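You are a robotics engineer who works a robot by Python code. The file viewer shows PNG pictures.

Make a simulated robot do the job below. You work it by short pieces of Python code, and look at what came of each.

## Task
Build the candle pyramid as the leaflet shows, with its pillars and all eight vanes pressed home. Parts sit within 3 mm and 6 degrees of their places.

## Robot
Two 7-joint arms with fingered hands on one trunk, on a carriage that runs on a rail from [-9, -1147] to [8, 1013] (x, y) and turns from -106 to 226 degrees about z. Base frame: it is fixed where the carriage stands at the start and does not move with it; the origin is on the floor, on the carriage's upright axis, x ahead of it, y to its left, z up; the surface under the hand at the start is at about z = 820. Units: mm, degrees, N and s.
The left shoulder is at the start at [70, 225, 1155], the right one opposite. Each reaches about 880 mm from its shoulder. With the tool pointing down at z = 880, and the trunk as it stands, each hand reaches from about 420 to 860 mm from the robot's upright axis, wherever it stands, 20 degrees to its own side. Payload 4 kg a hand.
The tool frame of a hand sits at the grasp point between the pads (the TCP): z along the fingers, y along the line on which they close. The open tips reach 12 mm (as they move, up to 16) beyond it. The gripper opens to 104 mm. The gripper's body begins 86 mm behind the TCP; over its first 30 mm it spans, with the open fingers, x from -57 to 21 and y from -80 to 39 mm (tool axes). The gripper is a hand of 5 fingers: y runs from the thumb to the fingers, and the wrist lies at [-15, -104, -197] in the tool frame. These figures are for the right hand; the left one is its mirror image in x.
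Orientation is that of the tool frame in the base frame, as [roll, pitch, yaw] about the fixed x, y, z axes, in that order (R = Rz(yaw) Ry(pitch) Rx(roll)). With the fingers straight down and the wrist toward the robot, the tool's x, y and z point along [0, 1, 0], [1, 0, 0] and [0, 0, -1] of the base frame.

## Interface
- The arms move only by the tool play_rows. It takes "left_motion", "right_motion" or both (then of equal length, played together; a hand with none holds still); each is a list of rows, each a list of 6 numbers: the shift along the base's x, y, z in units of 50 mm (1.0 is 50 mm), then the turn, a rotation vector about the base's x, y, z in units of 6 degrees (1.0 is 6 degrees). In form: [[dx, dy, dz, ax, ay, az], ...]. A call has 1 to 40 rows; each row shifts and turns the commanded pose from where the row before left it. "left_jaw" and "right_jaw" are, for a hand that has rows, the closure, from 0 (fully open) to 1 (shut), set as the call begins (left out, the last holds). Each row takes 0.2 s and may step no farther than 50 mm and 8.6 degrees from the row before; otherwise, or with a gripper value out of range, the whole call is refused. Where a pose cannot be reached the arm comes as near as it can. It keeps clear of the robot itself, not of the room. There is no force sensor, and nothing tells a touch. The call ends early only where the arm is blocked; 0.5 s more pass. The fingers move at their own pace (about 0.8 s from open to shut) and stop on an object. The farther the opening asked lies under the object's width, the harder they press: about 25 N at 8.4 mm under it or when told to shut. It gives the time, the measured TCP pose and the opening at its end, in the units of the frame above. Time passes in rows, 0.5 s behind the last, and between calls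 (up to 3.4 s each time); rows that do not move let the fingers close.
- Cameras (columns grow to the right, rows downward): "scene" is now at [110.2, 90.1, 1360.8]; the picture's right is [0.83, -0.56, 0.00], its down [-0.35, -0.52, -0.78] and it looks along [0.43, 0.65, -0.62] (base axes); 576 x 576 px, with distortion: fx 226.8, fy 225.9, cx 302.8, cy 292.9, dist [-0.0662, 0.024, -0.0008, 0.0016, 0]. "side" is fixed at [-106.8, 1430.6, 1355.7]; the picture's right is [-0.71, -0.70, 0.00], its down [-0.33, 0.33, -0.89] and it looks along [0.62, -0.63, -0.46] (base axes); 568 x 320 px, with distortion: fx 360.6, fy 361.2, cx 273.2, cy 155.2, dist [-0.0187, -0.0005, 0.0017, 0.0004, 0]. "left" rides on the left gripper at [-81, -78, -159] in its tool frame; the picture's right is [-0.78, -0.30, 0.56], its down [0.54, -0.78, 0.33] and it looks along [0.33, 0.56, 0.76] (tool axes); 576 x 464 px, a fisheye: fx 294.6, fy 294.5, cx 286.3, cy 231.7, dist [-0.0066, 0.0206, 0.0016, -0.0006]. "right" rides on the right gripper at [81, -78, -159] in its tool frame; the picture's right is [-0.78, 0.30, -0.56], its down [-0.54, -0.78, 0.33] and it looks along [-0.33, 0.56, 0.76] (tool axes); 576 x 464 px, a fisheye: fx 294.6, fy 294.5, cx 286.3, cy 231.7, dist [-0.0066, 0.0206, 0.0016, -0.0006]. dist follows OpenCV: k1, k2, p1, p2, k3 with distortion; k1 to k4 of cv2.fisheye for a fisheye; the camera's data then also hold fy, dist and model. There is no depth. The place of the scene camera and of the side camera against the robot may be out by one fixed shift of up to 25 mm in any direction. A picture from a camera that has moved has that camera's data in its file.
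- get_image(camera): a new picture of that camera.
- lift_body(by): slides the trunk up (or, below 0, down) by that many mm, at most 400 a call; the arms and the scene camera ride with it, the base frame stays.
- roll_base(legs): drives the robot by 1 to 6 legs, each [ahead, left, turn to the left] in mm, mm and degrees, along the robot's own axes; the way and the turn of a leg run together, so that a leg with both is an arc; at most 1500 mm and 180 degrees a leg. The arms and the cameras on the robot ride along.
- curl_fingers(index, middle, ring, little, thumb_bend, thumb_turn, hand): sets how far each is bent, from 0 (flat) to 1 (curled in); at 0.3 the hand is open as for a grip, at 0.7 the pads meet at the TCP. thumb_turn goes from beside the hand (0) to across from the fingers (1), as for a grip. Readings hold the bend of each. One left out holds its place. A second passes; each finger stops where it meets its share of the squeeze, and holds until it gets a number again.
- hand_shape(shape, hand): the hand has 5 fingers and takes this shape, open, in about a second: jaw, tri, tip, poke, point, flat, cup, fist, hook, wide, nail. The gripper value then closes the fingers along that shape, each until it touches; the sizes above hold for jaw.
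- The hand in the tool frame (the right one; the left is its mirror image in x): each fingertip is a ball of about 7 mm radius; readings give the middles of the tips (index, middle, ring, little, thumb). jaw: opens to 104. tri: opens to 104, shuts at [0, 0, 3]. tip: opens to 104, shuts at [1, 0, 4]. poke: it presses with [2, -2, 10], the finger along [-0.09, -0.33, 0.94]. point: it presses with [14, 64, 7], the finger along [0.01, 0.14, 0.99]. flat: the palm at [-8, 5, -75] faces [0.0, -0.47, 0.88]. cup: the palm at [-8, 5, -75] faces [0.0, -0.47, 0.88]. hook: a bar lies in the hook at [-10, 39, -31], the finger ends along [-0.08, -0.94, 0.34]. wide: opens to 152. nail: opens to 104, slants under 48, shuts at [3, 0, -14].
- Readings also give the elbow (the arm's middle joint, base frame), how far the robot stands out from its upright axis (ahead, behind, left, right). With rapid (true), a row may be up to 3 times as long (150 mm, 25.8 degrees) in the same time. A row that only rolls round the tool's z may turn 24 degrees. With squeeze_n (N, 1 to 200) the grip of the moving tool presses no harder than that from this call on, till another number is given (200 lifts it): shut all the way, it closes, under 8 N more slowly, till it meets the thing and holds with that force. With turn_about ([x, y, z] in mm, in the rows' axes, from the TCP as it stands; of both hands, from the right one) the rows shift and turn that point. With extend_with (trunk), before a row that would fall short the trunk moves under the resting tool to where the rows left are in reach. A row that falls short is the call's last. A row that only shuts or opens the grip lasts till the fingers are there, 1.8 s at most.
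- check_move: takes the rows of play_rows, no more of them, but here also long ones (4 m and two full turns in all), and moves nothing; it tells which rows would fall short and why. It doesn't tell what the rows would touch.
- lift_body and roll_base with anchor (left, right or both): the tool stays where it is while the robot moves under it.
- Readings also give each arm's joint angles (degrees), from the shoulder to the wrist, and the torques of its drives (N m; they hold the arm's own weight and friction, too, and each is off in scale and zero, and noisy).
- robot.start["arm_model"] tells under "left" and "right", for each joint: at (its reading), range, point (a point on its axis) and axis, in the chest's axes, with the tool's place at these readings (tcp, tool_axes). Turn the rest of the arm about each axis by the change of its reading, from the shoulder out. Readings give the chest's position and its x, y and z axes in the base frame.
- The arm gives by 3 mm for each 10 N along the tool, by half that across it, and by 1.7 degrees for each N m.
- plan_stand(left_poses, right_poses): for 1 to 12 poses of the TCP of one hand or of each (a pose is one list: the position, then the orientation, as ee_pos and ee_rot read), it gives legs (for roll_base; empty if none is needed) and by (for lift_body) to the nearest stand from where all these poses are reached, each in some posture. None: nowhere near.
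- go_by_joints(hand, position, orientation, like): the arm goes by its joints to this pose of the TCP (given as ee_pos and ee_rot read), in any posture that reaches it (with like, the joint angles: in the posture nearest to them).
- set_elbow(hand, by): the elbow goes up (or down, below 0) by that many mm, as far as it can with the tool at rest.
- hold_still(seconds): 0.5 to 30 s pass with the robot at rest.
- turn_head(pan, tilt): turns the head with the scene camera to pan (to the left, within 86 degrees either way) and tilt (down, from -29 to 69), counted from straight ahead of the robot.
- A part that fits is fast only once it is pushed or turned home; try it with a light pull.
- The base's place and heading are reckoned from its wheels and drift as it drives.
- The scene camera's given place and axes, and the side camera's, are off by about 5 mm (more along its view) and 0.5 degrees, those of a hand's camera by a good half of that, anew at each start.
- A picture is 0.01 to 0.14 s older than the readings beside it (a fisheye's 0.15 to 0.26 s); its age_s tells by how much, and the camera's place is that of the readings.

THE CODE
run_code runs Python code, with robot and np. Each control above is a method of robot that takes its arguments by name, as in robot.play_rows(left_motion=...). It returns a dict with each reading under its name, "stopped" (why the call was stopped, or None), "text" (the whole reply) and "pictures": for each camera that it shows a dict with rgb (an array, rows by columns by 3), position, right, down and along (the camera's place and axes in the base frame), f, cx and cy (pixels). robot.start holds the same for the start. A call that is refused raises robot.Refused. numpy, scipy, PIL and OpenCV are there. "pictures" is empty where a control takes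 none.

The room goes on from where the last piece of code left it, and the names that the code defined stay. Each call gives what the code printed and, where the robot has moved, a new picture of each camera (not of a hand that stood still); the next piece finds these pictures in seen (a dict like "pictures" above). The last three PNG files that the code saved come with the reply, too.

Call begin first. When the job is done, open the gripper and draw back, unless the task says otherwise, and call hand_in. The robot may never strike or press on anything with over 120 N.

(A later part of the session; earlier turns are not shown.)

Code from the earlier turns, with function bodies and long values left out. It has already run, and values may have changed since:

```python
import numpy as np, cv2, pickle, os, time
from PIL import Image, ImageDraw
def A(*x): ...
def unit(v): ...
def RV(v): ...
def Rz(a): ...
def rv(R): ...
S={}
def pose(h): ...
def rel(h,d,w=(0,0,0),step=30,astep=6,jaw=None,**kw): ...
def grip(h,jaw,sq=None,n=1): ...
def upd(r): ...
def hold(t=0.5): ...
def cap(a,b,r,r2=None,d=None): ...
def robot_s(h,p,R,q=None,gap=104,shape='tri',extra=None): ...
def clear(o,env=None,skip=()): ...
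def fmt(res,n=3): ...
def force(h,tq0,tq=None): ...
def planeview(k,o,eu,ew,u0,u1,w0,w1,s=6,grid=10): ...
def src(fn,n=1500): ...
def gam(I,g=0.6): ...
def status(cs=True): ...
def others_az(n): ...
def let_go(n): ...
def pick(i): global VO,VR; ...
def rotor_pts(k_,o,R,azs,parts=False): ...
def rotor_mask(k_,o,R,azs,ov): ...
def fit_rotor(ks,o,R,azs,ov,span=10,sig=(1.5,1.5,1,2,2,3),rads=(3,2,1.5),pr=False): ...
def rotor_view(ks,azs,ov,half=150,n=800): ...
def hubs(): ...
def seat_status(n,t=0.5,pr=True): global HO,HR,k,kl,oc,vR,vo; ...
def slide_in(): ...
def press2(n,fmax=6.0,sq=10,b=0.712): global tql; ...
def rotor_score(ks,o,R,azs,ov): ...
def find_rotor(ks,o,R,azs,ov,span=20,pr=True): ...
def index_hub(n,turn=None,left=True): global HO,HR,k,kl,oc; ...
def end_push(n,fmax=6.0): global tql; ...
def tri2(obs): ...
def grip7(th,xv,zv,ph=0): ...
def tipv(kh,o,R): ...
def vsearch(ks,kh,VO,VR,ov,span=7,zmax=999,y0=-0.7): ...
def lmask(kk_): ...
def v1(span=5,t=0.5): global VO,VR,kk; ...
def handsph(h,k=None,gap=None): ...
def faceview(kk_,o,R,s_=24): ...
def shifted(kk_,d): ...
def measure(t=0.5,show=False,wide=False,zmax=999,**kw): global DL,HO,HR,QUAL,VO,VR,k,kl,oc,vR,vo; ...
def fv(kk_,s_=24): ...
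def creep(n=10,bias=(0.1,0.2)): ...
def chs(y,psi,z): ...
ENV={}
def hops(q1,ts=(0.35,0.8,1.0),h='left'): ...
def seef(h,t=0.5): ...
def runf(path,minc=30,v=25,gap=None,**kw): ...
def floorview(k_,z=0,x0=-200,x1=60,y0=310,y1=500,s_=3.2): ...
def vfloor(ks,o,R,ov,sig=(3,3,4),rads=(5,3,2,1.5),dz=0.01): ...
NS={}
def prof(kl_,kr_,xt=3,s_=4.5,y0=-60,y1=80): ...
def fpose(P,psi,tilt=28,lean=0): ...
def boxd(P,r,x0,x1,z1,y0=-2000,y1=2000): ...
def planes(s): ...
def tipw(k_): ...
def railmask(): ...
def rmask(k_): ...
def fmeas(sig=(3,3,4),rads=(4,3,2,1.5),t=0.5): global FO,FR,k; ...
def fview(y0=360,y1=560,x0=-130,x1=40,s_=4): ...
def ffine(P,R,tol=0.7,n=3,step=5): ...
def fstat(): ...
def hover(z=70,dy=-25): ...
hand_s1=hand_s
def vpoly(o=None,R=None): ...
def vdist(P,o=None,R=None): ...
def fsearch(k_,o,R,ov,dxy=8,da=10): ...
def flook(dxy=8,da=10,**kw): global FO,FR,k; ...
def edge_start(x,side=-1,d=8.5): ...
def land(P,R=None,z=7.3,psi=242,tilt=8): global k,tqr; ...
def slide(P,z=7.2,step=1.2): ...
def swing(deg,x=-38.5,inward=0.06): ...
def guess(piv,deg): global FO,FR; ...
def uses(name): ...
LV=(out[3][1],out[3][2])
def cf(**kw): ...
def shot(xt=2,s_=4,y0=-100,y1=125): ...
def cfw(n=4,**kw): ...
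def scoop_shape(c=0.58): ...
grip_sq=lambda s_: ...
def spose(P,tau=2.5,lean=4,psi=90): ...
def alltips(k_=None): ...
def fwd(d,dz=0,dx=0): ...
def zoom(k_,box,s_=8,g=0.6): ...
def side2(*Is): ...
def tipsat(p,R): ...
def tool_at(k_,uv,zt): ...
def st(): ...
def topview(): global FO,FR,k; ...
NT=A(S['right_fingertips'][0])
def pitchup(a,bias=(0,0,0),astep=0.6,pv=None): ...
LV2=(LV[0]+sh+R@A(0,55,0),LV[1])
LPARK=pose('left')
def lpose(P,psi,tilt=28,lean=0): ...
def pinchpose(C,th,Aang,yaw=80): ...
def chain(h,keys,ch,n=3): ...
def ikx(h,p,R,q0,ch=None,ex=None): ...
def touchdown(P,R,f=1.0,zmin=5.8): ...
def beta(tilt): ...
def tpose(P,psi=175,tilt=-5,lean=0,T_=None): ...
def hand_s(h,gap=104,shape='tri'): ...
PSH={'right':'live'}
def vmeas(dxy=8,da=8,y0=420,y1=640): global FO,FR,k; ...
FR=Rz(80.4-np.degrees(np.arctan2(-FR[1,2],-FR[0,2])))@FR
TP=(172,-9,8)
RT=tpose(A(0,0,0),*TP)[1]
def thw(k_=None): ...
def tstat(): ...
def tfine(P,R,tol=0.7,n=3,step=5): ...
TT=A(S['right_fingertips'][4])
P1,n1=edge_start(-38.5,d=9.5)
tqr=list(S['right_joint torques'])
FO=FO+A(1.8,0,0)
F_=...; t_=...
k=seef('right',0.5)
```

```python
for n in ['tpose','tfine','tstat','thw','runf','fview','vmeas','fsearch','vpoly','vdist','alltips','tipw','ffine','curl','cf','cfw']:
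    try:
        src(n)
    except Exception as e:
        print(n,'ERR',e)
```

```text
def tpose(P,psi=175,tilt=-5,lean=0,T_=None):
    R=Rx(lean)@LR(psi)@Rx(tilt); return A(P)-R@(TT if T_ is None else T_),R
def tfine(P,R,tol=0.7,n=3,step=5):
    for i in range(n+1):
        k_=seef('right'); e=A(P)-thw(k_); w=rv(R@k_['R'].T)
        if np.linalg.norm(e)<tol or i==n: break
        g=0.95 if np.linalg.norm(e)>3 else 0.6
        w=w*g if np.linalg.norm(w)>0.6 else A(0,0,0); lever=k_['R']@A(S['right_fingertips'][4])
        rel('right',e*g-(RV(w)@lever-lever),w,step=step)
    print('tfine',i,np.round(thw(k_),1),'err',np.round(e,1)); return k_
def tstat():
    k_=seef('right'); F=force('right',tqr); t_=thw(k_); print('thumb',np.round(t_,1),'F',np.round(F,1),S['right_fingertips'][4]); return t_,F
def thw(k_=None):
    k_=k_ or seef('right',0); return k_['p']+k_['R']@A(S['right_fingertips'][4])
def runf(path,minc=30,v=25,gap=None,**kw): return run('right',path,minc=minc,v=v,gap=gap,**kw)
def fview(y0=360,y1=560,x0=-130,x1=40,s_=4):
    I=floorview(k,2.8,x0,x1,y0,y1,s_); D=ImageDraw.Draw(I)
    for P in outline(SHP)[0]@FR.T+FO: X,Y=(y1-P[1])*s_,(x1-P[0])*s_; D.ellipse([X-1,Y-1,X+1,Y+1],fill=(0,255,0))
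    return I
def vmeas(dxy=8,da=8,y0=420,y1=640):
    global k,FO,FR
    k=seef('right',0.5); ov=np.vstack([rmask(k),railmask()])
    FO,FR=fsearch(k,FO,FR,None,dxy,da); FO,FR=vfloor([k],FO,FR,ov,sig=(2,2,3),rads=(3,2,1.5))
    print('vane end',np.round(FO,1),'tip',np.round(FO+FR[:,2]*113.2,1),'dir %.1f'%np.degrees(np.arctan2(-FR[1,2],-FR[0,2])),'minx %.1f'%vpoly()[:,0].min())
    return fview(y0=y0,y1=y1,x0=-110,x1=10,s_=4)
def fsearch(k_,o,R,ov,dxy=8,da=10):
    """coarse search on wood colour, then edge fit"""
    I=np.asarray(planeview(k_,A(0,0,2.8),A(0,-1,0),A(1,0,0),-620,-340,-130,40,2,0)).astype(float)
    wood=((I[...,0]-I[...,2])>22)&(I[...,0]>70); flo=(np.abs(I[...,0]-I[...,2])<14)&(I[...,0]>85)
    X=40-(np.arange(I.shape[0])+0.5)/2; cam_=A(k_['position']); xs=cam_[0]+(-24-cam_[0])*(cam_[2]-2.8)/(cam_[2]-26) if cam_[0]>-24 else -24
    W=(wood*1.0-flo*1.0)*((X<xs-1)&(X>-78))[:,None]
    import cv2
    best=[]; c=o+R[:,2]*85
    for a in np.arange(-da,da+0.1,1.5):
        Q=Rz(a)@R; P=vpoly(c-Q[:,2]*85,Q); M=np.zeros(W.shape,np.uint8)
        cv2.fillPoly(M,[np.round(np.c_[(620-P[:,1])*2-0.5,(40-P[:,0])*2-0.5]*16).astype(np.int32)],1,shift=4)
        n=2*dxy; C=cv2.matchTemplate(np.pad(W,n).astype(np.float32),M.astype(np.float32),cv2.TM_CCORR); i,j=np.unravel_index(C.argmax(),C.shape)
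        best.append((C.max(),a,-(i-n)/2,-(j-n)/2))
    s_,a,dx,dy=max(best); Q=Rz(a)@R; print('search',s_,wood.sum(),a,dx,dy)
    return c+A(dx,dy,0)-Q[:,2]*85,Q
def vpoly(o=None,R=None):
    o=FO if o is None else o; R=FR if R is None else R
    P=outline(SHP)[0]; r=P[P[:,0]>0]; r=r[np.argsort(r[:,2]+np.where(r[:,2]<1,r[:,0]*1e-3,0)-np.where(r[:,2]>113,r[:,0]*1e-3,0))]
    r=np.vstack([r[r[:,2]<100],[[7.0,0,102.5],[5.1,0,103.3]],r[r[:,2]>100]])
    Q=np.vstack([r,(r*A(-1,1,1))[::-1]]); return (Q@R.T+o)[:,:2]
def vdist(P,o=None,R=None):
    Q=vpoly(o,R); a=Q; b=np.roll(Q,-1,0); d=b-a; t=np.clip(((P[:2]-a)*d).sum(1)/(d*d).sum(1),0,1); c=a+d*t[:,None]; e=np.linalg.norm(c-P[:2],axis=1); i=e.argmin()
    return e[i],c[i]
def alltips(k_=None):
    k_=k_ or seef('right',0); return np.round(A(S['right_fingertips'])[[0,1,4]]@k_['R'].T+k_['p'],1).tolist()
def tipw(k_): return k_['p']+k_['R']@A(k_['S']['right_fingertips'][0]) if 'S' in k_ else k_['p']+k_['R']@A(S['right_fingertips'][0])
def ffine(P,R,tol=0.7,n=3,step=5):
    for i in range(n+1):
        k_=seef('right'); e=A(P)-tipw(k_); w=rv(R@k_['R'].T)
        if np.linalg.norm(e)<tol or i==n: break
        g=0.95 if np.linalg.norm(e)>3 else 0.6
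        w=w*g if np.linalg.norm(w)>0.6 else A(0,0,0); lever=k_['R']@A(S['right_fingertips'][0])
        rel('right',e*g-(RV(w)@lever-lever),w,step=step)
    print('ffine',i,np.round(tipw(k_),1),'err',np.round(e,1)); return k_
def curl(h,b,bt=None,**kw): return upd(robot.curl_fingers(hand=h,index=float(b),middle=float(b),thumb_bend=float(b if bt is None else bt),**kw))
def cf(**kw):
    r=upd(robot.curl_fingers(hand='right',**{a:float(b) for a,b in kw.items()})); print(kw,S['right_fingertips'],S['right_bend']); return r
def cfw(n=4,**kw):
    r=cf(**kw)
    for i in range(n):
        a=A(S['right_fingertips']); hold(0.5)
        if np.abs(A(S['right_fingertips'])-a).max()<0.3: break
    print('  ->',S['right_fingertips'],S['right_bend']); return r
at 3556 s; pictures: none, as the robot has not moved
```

```python
for n in ['seef','floorview','planeview','virt','gam','zoom','side2','run','rel','force','play']:
    try:
        src(n)
    except Exception as e:
        print(n,'ERR',e)
k=seef('right',0.5)
print(tstat()); print(alltips(k)); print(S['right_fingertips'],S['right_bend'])
Image.fromarray(np.asarray(k['rgb'])).resize((1152,928),Image.BICUBIC).save('a.png')
vmeas().save('b.png')
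```

```text
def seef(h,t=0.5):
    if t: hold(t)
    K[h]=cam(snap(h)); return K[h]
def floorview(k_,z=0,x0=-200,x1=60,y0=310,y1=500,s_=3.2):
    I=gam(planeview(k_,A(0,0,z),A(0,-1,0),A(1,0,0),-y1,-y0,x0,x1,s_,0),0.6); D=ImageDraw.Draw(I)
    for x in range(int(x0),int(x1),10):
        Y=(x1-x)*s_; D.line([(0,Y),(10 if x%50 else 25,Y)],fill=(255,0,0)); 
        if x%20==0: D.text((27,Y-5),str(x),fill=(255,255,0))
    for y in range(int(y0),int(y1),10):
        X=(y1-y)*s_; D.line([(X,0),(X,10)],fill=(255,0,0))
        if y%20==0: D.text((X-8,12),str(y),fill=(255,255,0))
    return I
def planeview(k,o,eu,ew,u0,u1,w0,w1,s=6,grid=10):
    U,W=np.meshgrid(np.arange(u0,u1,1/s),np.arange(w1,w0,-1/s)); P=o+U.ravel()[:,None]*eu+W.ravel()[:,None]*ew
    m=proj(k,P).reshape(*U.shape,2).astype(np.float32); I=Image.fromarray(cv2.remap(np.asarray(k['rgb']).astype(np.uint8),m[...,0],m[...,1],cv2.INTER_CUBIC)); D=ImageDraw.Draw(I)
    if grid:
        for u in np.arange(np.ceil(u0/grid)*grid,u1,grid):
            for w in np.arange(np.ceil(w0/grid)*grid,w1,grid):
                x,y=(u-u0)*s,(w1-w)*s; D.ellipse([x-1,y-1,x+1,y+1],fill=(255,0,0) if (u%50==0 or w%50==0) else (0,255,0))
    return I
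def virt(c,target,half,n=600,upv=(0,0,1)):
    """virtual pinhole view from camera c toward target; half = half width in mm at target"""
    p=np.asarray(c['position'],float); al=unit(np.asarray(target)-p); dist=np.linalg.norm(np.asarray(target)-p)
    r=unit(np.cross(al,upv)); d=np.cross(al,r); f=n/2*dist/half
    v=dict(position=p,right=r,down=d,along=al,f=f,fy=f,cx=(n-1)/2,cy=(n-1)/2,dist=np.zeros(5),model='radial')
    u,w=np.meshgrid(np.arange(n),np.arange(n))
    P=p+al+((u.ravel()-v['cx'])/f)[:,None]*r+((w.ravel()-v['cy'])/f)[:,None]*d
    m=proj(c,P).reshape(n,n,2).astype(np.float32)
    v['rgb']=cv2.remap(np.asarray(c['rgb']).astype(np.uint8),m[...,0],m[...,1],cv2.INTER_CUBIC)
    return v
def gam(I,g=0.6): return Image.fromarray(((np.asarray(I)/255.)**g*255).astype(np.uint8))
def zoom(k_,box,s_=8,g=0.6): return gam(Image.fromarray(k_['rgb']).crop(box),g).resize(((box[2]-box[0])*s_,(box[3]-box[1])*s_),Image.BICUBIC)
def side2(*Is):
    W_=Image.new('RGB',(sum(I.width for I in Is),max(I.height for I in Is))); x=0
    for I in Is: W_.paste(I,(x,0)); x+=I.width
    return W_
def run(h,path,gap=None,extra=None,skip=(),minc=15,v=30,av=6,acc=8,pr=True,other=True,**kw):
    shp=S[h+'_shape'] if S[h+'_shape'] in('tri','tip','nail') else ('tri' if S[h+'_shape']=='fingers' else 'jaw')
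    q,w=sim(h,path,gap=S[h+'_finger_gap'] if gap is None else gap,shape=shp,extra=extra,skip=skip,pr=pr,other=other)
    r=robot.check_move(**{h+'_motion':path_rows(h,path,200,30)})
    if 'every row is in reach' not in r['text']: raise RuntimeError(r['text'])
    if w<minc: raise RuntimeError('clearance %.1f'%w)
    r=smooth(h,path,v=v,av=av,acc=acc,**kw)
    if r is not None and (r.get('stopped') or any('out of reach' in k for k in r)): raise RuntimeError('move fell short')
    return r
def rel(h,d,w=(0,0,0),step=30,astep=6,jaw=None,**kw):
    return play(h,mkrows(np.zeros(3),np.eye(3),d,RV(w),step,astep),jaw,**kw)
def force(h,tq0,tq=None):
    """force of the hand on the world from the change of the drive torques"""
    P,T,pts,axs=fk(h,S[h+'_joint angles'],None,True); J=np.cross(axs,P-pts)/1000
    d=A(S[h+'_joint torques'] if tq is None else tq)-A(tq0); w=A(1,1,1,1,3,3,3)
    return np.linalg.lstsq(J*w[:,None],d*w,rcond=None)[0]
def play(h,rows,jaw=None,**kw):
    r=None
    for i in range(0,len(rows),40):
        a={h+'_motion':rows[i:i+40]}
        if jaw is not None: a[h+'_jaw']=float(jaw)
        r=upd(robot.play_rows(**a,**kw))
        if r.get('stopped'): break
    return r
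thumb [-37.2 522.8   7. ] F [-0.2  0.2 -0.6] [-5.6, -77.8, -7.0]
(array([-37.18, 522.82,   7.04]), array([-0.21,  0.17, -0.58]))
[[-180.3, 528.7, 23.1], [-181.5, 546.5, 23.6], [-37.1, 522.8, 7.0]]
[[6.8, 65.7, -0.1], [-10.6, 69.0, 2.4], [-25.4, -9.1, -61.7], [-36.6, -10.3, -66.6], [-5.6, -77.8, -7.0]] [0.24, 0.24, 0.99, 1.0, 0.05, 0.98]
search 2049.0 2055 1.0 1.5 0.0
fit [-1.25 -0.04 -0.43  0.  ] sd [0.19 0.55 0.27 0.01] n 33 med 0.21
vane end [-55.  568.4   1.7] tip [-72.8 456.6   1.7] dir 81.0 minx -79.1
at 3558 s; pictures: scene, side, a.png, b.png
```

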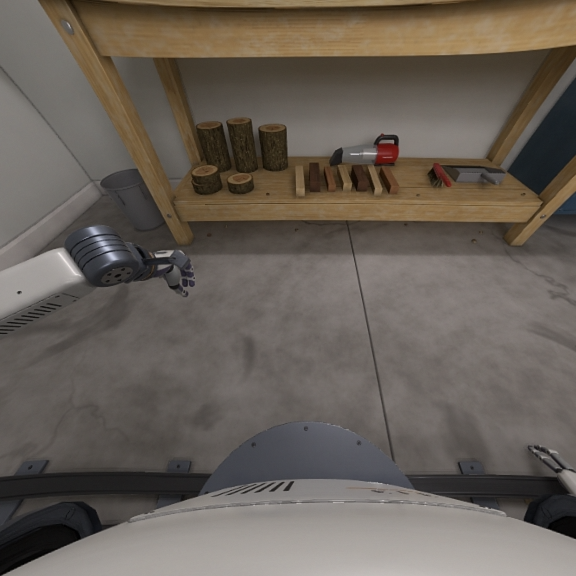

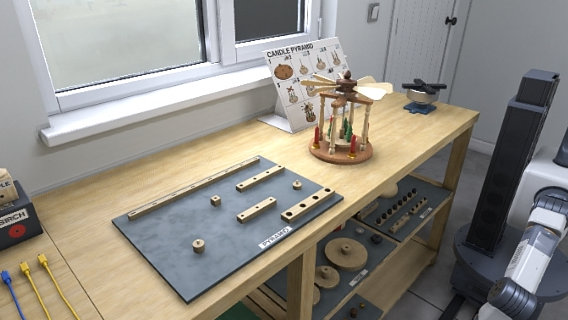

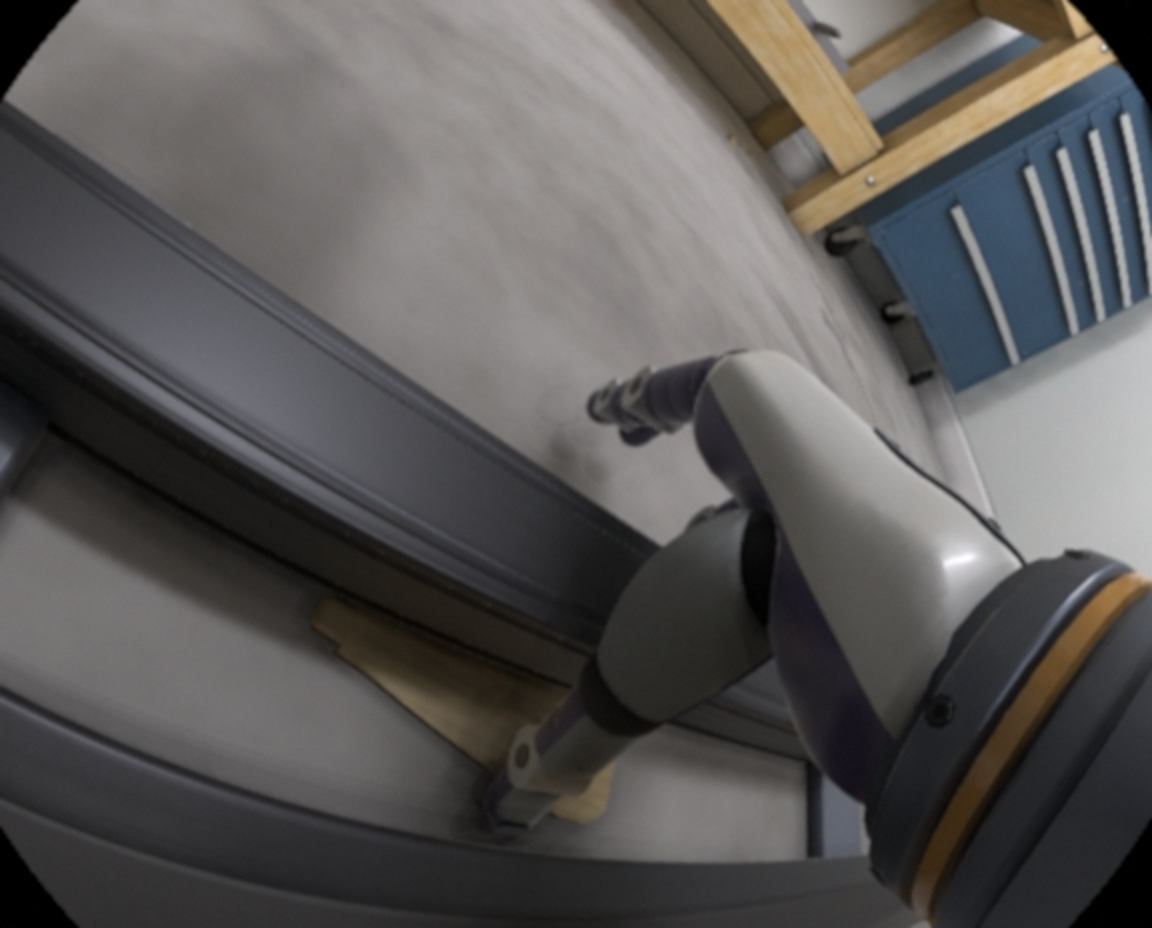

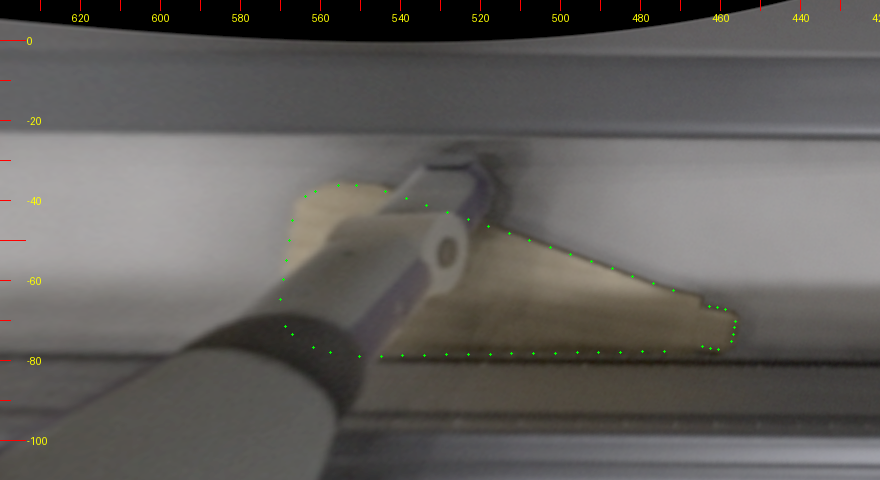

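```python
for n in ['scoop_shape','spose','fpose','pinchpose','lpose','land','touchdown','slide','edge_start','pitchup','hand_s','fstat','prof']:
    try:
        src(n)
    except Exception as e:
        print(n,'ERR',e)
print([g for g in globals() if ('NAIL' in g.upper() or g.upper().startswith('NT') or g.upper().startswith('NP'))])
```

```text
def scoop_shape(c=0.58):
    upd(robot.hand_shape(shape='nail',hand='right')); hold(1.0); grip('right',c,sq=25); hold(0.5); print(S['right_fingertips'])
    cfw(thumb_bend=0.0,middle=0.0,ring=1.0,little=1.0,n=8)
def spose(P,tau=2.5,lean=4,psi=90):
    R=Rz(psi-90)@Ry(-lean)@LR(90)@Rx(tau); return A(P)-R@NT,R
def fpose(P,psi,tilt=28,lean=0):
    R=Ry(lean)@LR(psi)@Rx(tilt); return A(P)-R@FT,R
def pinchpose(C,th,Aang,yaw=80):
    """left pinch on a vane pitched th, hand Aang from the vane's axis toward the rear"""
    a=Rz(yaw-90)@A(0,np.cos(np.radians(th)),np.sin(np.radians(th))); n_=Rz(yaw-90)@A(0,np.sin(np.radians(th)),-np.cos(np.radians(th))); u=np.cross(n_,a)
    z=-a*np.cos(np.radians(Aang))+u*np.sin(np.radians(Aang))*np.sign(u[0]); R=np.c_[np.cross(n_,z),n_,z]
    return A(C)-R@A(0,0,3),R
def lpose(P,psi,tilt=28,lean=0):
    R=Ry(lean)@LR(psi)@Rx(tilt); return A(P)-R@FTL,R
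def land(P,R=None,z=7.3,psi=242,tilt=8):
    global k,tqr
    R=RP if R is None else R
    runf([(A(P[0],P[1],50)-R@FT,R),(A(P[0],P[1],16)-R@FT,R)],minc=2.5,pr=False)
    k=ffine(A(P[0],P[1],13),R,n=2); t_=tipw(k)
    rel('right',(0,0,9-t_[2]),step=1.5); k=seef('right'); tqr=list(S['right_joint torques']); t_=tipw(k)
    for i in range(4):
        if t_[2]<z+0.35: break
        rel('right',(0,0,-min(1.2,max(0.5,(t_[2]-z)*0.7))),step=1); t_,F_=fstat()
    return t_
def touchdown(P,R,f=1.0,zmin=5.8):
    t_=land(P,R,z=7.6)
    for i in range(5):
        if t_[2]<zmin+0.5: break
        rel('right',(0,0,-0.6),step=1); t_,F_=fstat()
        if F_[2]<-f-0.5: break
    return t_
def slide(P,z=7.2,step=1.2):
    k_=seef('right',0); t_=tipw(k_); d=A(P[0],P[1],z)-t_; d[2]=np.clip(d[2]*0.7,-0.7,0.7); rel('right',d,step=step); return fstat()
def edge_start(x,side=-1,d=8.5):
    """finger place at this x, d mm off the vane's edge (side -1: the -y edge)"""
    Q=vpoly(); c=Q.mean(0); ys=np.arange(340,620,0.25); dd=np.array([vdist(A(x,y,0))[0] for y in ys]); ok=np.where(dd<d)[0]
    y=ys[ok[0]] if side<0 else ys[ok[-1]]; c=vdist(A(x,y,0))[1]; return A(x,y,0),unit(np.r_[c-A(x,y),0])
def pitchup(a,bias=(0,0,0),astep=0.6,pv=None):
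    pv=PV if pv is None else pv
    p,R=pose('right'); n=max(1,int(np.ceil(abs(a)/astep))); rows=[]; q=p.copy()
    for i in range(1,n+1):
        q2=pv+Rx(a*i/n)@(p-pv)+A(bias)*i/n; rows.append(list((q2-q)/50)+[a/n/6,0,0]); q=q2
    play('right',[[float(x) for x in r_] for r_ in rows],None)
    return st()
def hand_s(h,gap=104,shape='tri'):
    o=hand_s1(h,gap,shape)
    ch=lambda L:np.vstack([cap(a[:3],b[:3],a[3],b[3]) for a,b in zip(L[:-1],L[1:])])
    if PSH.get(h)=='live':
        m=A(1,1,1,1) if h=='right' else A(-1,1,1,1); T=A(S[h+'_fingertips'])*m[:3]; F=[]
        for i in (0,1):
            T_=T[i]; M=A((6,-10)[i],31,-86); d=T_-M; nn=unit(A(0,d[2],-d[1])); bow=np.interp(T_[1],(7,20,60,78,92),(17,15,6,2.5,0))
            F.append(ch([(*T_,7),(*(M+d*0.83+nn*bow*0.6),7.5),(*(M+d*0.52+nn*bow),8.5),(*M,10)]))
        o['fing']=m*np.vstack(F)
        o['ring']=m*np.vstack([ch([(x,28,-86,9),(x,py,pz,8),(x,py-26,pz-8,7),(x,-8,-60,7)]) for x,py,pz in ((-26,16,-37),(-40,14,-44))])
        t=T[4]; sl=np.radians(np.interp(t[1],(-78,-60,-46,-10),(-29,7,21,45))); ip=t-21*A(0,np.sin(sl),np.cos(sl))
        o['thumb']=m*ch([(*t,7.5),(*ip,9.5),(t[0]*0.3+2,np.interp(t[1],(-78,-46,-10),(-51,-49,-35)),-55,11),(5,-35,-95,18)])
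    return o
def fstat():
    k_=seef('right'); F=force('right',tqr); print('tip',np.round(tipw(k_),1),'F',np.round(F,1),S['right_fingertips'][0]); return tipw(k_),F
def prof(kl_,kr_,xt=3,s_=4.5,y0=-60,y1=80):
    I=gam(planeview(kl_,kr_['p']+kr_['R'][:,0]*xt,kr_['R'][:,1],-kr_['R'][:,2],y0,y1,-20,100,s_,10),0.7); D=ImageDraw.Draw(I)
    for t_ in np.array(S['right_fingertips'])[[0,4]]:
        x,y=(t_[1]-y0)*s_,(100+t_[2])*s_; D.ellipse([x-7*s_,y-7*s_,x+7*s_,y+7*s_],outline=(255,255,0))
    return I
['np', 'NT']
at 3558 s; pictures: none, as the robot has not moved
```

```python
for n in ['sim','planes','tips','grip','grip_sq','railmask','rmask']:
    try:
        src(n)
    except Exception as e:
        print(n,'ERR',e)
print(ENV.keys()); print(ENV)
gl=list(globals().keys()); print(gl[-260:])
```

```text
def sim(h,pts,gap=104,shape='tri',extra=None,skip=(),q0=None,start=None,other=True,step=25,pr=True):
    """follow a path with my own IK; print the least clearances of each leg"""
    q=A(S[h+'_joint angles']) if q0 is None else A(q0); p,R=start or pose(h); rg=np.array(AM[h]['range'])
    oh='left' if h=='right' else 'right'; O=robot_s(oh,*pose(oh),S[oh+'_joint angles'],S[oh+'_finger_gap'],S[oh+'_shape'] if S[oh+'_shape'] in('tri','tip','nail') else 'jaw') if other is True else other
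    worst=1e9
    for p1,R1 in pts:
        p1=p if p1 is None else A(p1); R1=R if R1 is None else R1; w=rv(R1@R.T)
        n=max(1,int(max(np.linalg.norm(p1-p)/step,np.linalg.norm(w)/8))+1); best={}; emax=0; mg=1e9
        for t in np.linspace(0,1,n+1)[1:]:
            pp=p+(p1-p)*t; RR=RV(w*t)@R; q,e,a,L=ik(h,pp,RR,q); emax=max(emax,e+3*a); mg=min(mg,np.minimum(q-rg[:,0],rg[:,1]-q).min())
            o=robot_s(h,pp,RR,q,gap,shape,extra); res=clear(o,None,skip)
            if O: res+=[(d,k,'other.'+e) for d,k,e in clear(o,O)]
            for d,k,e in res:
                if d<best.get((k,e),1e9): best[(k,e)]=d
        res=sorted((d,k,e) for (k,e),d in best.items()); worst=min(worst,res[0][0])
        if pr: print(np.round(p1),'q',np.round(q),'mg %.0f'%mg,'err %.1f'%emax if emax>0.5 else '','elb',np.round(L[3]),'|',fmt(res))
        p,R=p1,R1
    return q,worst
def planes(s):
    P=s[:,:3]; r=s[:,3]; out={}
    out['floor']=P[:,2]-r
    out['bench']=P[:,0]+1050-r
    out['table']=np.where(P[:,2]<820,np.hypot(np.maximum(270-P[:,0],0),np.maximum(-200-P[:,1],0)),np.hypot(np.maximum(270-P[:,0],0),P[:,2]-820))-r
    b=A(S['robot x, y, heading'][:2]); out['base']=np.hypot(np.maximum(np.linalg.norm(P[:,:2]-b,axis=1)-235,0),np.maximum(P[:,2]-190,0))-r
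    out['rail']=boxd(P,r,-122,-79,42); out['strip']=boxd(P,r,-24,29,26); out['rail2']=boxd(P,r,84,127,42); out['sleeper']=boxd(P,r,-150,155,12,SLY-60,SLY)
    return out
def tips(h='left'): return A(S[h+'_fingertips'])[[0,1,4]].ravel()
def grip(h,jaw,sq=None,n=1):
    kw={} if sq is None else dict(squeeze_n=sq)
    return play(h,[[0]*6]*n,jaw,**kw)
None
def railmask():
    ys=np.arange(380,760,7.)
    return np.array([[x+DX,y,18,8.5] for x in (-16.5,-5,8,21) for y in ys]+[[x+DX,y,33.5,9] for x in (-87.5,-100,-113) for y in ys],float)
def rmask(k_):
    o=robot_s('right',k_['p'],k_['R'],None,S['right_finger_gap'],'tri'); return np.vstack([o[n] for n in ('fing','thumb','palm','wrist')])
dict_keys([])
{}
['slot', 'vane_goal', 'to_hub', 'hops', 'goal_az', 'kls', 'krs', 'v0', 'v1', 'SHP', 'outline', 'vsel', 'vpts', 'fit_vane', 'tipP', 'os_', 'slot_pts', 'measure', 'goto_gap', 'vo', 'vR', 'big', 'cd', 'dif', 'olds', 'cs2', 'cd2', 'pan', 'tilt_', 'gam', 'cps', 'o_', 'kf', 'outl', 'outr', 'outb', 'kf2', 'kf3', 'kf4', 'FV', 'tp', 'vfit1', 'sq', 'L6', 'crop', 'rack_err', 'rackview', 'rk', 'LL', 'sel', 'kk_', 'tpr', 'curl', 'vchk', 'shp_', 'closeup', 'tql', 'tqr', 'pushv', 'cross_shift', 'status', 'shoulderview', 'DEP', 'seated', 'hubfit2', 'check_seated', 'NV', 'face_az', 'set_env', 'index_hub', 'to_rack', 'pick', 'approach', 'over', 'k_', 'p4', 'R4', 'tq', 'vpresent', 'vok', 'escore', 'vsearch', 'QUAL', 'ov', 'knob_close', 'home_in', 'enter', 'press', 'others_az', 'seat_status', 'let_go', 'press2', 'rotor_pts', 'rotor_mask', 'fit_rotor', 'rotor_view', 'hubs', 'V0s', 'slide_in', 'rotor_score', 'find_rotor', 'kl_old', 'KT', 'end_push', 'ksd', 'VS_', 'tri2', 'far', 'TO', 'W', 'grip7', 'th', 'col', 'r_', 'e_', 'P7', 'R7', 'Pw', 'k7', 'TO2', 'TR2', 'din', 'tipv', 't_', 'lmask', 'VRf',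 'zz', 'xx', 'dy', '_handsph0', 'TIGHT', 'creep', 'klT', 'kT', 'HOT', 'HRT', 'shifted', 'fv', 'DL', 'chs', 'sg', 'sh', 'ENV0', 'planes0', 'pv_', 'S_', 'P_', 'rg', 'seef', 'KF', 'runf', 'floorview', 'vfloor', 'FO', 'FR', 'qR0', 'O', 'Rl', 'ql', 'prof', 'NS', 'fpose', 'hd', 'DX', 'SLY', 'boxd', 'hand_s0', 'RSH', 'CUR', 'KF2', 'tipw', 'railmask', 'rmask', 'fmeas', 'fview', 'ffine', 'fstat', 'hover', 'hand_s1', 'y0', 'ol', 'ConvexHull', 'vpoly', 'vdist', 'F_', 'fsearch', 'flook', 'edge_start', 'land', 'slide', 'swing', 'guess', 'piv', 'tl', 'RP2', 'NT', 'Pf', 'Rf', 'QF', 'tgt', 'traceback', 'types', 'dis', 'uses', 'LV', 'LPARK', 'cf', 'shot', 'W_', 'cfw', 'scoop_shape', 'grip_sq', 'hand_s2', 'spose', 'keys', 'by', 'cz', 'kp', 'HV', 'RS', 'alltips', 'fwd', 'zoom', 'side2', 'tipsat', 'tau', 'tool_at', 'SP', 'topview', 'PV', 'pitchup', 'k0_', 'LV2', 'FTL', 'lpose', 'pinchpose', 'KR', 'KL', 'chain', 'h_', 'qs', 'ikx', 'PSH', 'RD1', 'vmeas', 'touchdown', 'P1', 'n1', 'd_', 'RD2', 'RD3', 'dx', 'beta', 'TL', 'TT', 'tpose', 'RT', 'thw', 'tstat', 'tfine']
at 3558 s; pictures: none, as the robot has not moved
```

```python
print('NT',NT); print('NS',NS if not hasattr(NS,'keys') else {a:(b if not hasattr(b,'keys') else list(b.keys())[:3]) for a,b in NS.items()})
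for n in ['tipsat','hand_s1','hand_s2','shot','topview','chain']:
    try: src(n)
    except Exception as e: print(n,'ERR',e)
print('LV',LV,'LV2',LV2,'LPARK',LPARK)
p,R=pose('right'); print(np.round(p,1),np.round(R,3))
```

```text
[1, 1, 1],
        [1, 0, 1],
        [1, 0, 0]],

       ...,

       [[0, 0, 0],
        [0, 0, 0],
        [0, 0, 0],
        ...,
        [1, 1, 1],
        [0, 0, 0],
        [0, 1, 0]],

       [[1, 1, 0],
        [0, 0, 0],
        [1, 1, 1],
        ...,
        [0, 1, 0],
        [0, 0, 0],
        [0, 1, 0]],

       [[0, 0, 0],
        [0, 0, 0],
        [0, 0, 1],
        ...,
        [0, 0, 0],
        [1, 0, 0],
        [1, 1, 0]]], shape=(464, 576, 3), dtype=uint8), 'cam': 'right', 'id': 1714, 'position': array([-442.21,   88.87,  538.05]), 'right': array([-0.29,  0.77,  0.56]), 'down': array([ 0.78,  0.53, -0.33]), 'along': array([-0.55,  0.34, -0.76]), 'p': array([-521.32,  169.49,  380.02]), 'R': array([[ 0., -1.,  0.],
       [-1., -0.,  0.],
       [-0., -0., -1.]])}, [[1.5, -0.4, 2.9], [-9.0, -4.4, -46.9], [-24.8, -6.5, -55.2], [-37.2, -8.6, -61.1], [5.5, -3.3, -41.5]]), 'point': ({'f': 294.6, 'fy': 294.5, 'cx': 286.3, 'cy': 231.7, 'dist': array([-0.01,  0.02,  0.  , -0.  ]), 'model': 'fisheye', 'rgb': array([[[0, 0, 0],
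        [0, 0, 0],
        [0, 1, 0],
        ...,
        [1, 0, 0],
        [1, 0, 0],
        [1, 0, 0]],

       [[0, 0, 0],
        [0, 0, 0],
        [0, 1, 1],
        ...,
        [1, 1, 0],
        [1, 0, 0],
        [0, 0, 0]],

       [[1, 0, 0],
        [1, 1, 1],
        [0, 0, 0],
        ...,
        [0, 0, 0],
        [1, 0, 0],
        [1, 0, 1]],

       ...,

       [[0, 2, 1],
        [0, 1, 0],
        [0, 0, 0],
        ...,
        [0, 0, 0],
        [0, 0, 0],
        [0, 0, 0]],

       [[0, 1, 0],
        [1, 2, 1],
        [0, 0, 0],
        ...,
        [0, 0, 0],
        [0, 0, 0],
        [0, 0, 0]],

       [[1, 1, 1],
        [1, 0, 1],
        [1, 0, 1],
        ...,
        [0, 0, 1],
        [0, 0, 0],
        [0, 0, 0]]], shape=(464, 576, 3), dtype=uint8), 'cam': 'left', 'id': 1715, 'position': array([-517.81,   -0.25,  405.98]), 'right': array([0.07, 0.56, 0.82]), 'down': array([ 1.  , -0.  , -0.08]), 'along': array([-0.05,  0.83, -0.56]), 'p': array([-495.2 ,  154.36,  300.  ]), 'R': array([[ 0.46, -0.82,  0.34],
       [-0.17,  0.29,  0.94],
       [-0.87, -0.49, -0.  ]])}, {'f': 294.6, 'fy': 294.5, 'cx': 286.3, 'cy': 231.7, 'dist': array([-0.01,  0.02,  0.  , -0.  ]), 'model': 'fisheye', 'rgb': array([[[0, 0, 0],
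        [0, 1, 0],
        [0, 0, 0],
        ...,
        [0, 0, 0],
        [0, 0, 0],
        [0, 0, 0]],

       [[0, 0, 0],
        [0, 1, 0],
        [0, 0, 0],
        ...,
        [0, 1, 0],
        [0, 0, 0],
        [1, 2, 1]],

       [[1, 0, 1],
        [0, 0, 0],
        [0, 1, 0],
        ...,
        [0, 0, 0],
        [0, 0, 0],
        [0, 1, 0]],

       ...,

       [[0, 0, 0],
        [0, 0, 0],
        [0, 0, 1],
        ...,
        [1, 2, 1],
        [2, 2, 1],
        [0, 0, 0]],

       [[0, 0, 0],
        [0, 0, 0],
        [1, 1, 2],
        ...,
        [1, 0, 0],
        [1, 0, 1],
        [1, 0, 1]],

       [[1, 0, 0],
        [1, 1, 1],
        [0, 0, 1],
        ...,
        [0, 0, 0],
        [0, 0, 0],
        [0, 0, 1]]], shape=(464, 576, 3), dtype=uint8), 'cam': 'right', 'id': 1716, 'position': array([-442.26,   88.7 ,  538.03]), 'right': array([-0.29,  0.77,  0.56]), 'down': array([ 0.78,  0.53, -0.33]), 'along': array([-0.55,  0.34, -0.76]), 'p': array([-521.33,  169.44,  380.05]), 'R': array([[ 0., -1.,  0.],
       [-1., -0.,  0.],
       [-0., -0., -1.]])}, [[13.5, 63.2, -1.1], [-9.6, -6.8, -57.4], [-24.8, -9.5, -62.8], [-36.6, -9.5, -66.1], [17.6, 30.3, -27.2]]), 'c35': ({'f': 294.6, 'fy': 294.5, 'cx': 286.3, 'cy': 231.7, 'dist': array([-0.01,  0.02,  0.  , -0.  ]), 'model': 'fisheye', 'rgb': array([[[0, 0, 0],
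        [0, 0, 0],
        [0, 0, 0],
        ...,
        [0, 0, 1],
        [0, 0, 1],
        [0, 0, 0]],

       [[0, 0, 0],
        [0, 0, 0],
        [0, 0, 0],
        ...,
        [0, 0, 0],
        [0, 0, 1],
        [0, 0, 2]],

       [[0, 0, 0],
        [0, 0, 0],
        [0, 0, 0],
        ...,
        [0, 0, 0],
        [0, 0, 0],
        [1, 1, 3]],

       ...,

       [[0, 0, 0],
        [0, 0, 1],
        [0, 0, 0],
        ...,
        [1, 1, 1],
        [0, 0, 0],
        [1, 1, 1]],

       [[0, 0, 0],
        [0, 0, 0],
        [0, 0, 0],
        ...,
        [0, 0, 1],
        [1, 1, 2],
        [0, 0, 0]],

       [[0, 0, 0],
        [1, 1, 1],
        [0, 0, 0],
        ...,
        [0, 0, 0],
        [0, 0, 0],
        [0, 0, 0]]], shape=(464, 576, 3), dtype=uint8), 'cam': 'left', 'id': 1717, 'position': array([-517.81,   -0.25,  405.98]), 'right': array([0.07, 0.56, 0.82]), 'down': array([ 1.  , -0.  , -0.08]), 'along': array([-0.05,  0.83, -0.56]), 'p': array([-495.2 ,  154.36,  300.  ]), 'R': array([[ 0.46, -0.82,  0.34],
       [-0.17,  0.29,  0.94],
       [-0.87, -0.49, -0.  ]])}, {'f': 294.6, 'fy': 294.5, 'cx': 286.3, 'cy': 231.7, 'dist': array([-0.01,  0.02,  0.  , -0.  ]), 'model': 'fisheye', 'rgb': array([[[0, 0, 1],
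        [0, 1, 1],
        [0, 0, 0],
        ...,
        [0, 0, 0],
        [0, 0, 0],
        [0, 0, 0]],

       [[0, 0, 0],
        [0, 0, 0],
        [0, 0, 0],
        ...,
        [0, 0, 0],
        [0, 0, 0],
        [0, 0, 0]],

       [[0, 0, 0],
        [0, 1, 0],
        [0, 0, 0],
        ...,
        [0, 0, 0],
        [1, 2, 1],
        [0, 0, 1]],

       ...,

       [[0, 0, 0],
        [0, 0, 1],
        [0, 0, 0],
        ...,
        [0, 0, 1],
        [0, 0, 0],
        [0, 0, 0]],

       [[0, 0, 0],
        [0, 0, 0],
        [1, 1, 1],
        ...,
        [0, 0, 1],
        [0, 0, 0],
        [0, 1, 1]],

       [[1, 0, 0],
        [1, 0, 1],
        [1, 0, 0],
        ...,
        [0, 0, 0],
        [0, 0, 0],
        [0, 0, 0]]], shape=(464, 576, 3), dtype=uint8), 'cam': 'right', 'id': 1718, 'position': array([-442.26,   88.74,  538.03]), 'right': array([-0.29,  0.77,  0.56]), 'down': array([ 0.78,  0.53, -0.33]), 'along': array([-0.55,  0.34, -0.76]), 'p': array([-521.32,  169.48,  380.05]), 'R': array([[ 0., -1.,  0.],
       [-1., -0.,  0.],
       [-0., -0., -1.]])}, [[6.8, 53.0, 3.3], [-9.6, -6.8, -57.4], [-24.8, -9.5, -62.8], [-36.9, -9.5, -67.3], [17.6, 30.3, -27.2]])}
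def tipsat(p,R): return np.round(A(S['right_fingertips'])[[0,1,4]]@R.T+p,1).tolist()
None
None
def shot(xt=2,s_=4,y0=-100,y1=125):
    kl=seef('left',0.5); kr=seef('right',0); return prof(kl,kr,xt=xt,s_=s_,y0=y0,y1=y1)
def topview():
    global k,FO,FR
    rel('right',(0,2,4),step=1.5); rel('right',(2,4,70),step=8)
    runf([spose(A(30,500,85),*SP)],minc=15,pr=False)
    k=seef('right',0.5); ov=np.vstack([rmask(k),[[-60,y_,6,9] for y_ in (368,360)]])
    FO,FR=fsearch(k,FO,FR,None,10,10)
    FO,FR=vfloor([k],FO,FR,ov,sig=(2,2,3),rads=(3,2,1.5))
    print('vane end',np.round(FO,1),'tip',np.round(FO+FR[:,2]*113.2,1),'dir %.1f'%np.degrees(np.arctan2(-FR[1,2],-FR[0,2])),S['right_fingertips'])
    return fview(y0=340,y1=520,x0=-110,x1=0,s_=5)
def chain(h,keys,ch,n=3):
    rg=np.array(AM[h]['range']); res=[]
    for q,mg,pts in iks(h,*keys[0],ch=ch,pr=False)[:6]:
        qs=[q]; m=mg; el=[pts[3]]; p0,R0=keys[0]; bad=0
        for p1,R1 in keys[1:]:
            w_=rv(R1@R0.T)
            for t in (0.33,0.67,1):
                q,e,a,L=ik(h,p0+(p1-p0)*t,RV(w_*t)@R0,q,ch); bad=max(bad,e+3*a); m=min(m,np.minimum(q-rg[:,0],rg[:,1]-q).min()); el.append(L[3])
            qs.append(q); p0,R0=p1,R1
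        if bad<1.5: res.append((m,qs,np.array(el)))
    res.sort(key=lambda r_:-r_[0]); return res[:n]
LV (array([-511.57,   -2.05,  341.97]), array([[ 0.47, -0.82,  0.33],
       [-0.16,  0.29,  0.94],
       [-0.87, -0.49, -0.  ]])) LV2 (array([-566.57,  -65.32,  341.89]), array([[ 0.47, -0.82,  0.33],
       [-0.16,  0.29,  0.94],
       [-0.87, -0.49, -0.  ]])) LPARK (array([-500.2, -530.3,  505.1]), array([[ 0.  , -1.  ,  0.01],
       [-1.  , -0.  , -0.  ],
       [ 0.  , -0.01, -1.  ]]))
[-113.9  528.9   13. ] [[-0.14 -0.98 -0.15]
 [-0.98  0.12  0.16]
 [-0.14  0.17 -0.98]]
at 3558 s; pictures: none, as the robot has not moved
```

```python
rel('right',(1,0,10),step=3); rel('right',(0,0,85),step=15)
upd(robot.hand_shape(shape='nail',hand='right')); hold(1.0)
NTAB={}
for c in (0.5,0.58,0.66,0.74,0.8,0.86,0.92,1.0):
    grip('right',c,sq=25); hold(0.5); kk=seef('right',0); NTAB[c]=(kk,A(S['right_fingertips']))
    print(c,S['right_finger_gap'],S['right_fingertips'][0],S['right_fingertips'][1],S['right_fingertips'][4],S.get('right_bend'))
Is=[prof(NTAB[c][0],NTAB[c][0],xt=3,s_=4,y0=-70,y1=70) for c in (0.58,0.8,0.92)]
side2(*Is).save('a.png')
```

```text
0.5 51.8 [0.5, 33.3, -11.8] [-8.5, -4.4, -46.3] [0.4, -33.9, -12.3] [0.56, 0.93, 0.95, 0.96, 0.38, 1.0]
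0.58 42.9 [0.8, 28.7, -14.0] [-8.5, -4.4, -46.3] [1.3, -30.0, -14.4] [0.62, 0.93, 0.95, 0.96, 0.4, 1.0]
0.66 35.5 [2.0, 24.3, -14.7] [-9.4, -4.0, -46.9] [2.2, -24.6, -15.6] [0.67, 0.93, 0.95, 0.96, 0.48, 1.0]
0.74 27.1 [2.8, 20.7, -14.1] [-9.4, -4.0, -46.9] [2.1, -22.6, -14.8] [0.71, 0.93, 0.95, 0.96, 0.5, 1.0]
0.8 21.5 [2.5, 17.2, -13.6] [-9.4, -4.0, -46.9] [2.5, -19.0, -15.0] [0.72, 0.93, 0.95, 0.96, 0.5, 1.0]
0.86 14.8 [2.8, 15.4, -13.2] [-7.7, -4.1, -47.0] [1.9, -15.2, -14.9] [0.73, 0.93, 0.95, 0.96, 0.5, 1.0]
0.92 7.0 [3.1, 11.8, -12.6] [-9.1, -4.1, -46.7] [3.7, -11.7, -14.7] [0.74, 0.93, 0.95, 0.96, 0.5, 1.0]
1.0 0.0 [4.7, 4.2, -14.5] [-7.2, -3.8, -53.7] [3.6, -5.5, -16.0] [0.77, 0.98, 1.0, 1.0, 0.52, 1.0]
at 3576 s; pictures: scene, right, side, a.png
```

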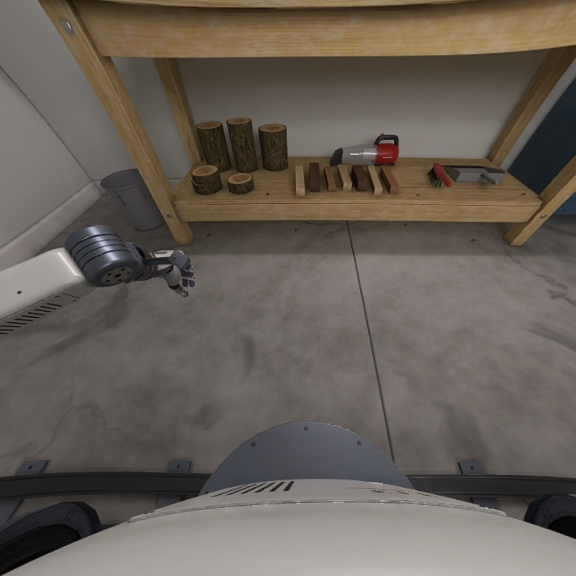

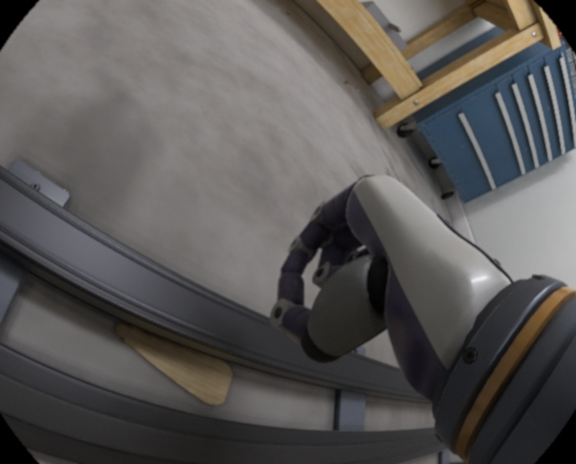

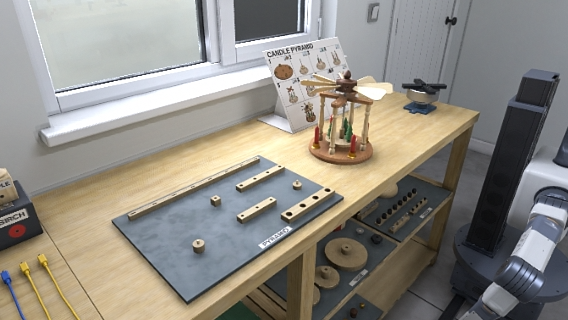

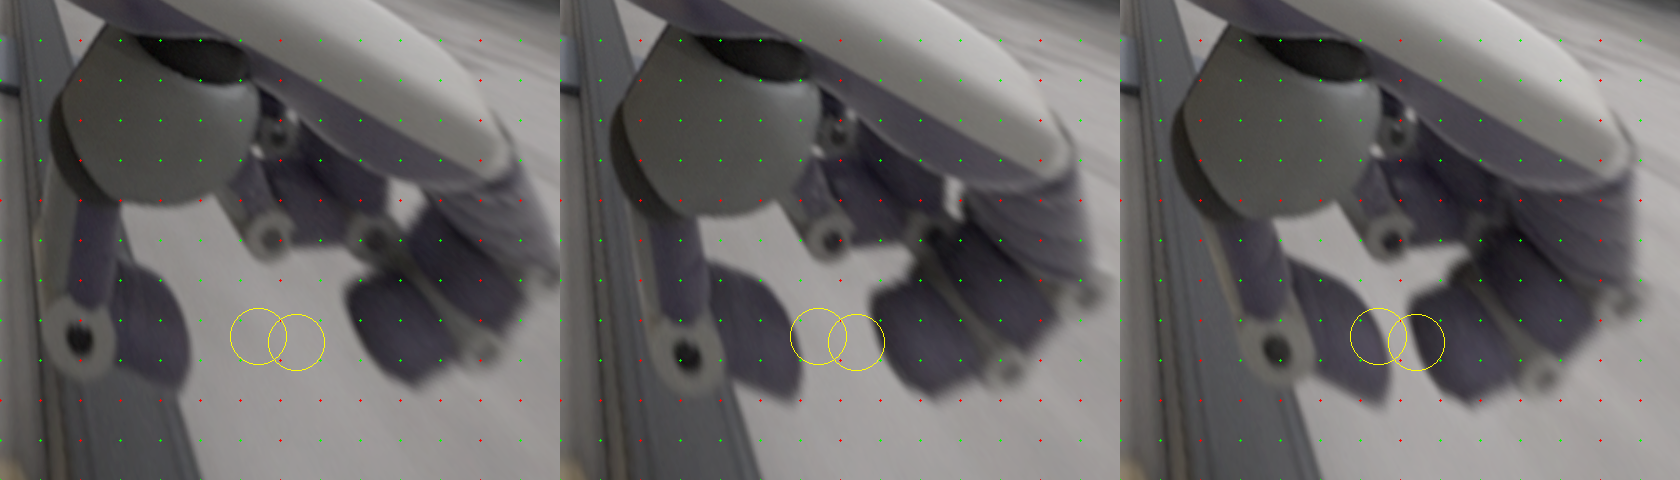

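```python
print(NT,list(NS.keys()))
Is=[]
for a,b in NS.items():
    print(a,len(b),b[-1] if isinstance(b[-1],list) else '')
def prof2(kl_,kr_,tp_,xt=3,s_=4.5,y0=-60,y1=80,z1=100):
    I=gam(planeview(kl_,kr_['p']+kr_['R'][:,0]*xt,kr_['R'][:,1],-kr_['R'][:,2],y0,y1,-20,z1,s_,10),0.7); D=ImageDraw.Draw(I)
    for t_ in np.array(tp_)[[0,4]]:
        x,y=(t_[1]-y0)*s_,(z1+t_[2])*s_; D.ellipse([x-7*s_,y-7*s_,x+7*s_,y+7*s_],outline=(255,255,0))
    return I
ks_=[a for a in NS if len(NS[a])==3][:3]
side2(*[prof2(*NS[a],s_=4,y0=-75,y1=75) for a in ks_]).save('a.png'); print(ks_)
```

```text
[  0.5  27.  -14. ] [48, 30, 18, 'poke', 'point', 'c35']
48 3 [[1.1, 31.2, -13.7], [-8.7, -4.0, -46.8], [-24.9, -6.6, -54.7], [-36.0, -7.9, -62.2], [0.3, -31.6, -13.6]]
30 3 [[1.8, 22.9, -13.2], [-8.7, -4.0, -46.8], [-24.9, -6.6, -54.7], [-36.0, -7.9, -62.2], [2.1, -23.4, -14.7]]
18 3 [[3.7, 16.0, -13.7], [-8.8, -4.1, -47.6], [-24.9, -6.6, -54.7], [-36.1, -8.2, -61.4], [1.4, -17.3, -15.6]]
poke 3 [[1.5, -0.4, 2.9], [-9.0, -4.4, -46.9], [-24.8, -6.5, -55.2], [-37.2, -8.6, -61.1], [5.5, -3.3, -41.5]]
point 3 [[13.5, 63.2, -1.1], [-9.6, -6.8, -57.4], [-24.8, -9.5, -62.8], [-36.6, -9.5, -66.1], [17.6, 30.3, -27.2]]
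c35 3 [[6.8, 53.0, 3.3], [-9.6, -6.8, -57.4], [-24.8, -9.5, -62.8], [-36.9, -9.5, -67.3], [17.6, 30.3, -27.2]]
[48, 30, 18]
at 3576 s; pictures: a.png
```

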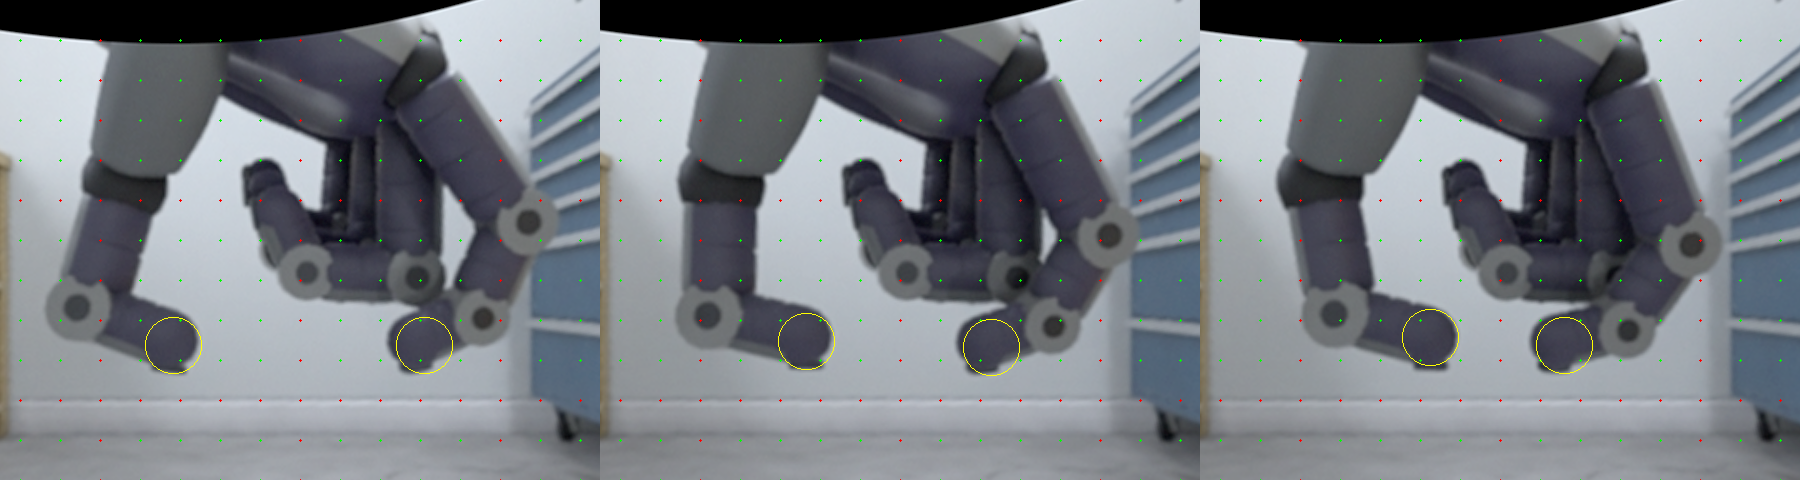

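```python
grip('right',0.6,sq=25); hold(0.5); grip('right',0.70,sq=25); hold(0.8); print(S['right_fingertips'])
cfw(index=0.0,middle=0.0,ring=0.0,little=0.0,n=8)
k=seef('right',0.5)
print(np.round(A(S['right_fingertips'])@k['R'].T+k['p'],1))
Image.fromarray(np.asarray(k['rgb'])).resize((1152,928),Image.BICUBIC).save('a.png')
```

```text
[[1.2, 23.1, -14.7], [-9.0, -3.8, -46.1], [-25.3, -6.4, -54.9], [-36.3, -7.9, -61.9], [2.1, -23.2, -15.3]]
{'index': 0.0, 'middle': 0.0, 'ring': 0.0, 'little': 0.0} [[7.8, 49.2, -6.2], [-10.4, 10.9, -19.9], [-26.1, 4.9, -28.0], [-39.3, 1.4, -38.4], [2.1, -23.2, -15.3]] [0.41, 0.76, 0.79, 0.81, 0.43, 1.0]
  -> [[11.6, 95.8, -24.4], [-10.8, 105.1, -18.0], [-31.9, 95.5, -21.5], [-52.8, 73.5, -34.9], [2.1, -23.2, -15.3]] [0.0, 0.01, 0.02, 0.05, 0.42, 1.0]
[[-206.9  522.7  147. ]
 [-214.4  546.6  146.9]
 [-201.5  565.6  153. ]
 [-176.4  583.2  165. ]
 [ -90.5  519.5  119.2]]
at 3586 s; pictures: scene, right, side, a.png
```

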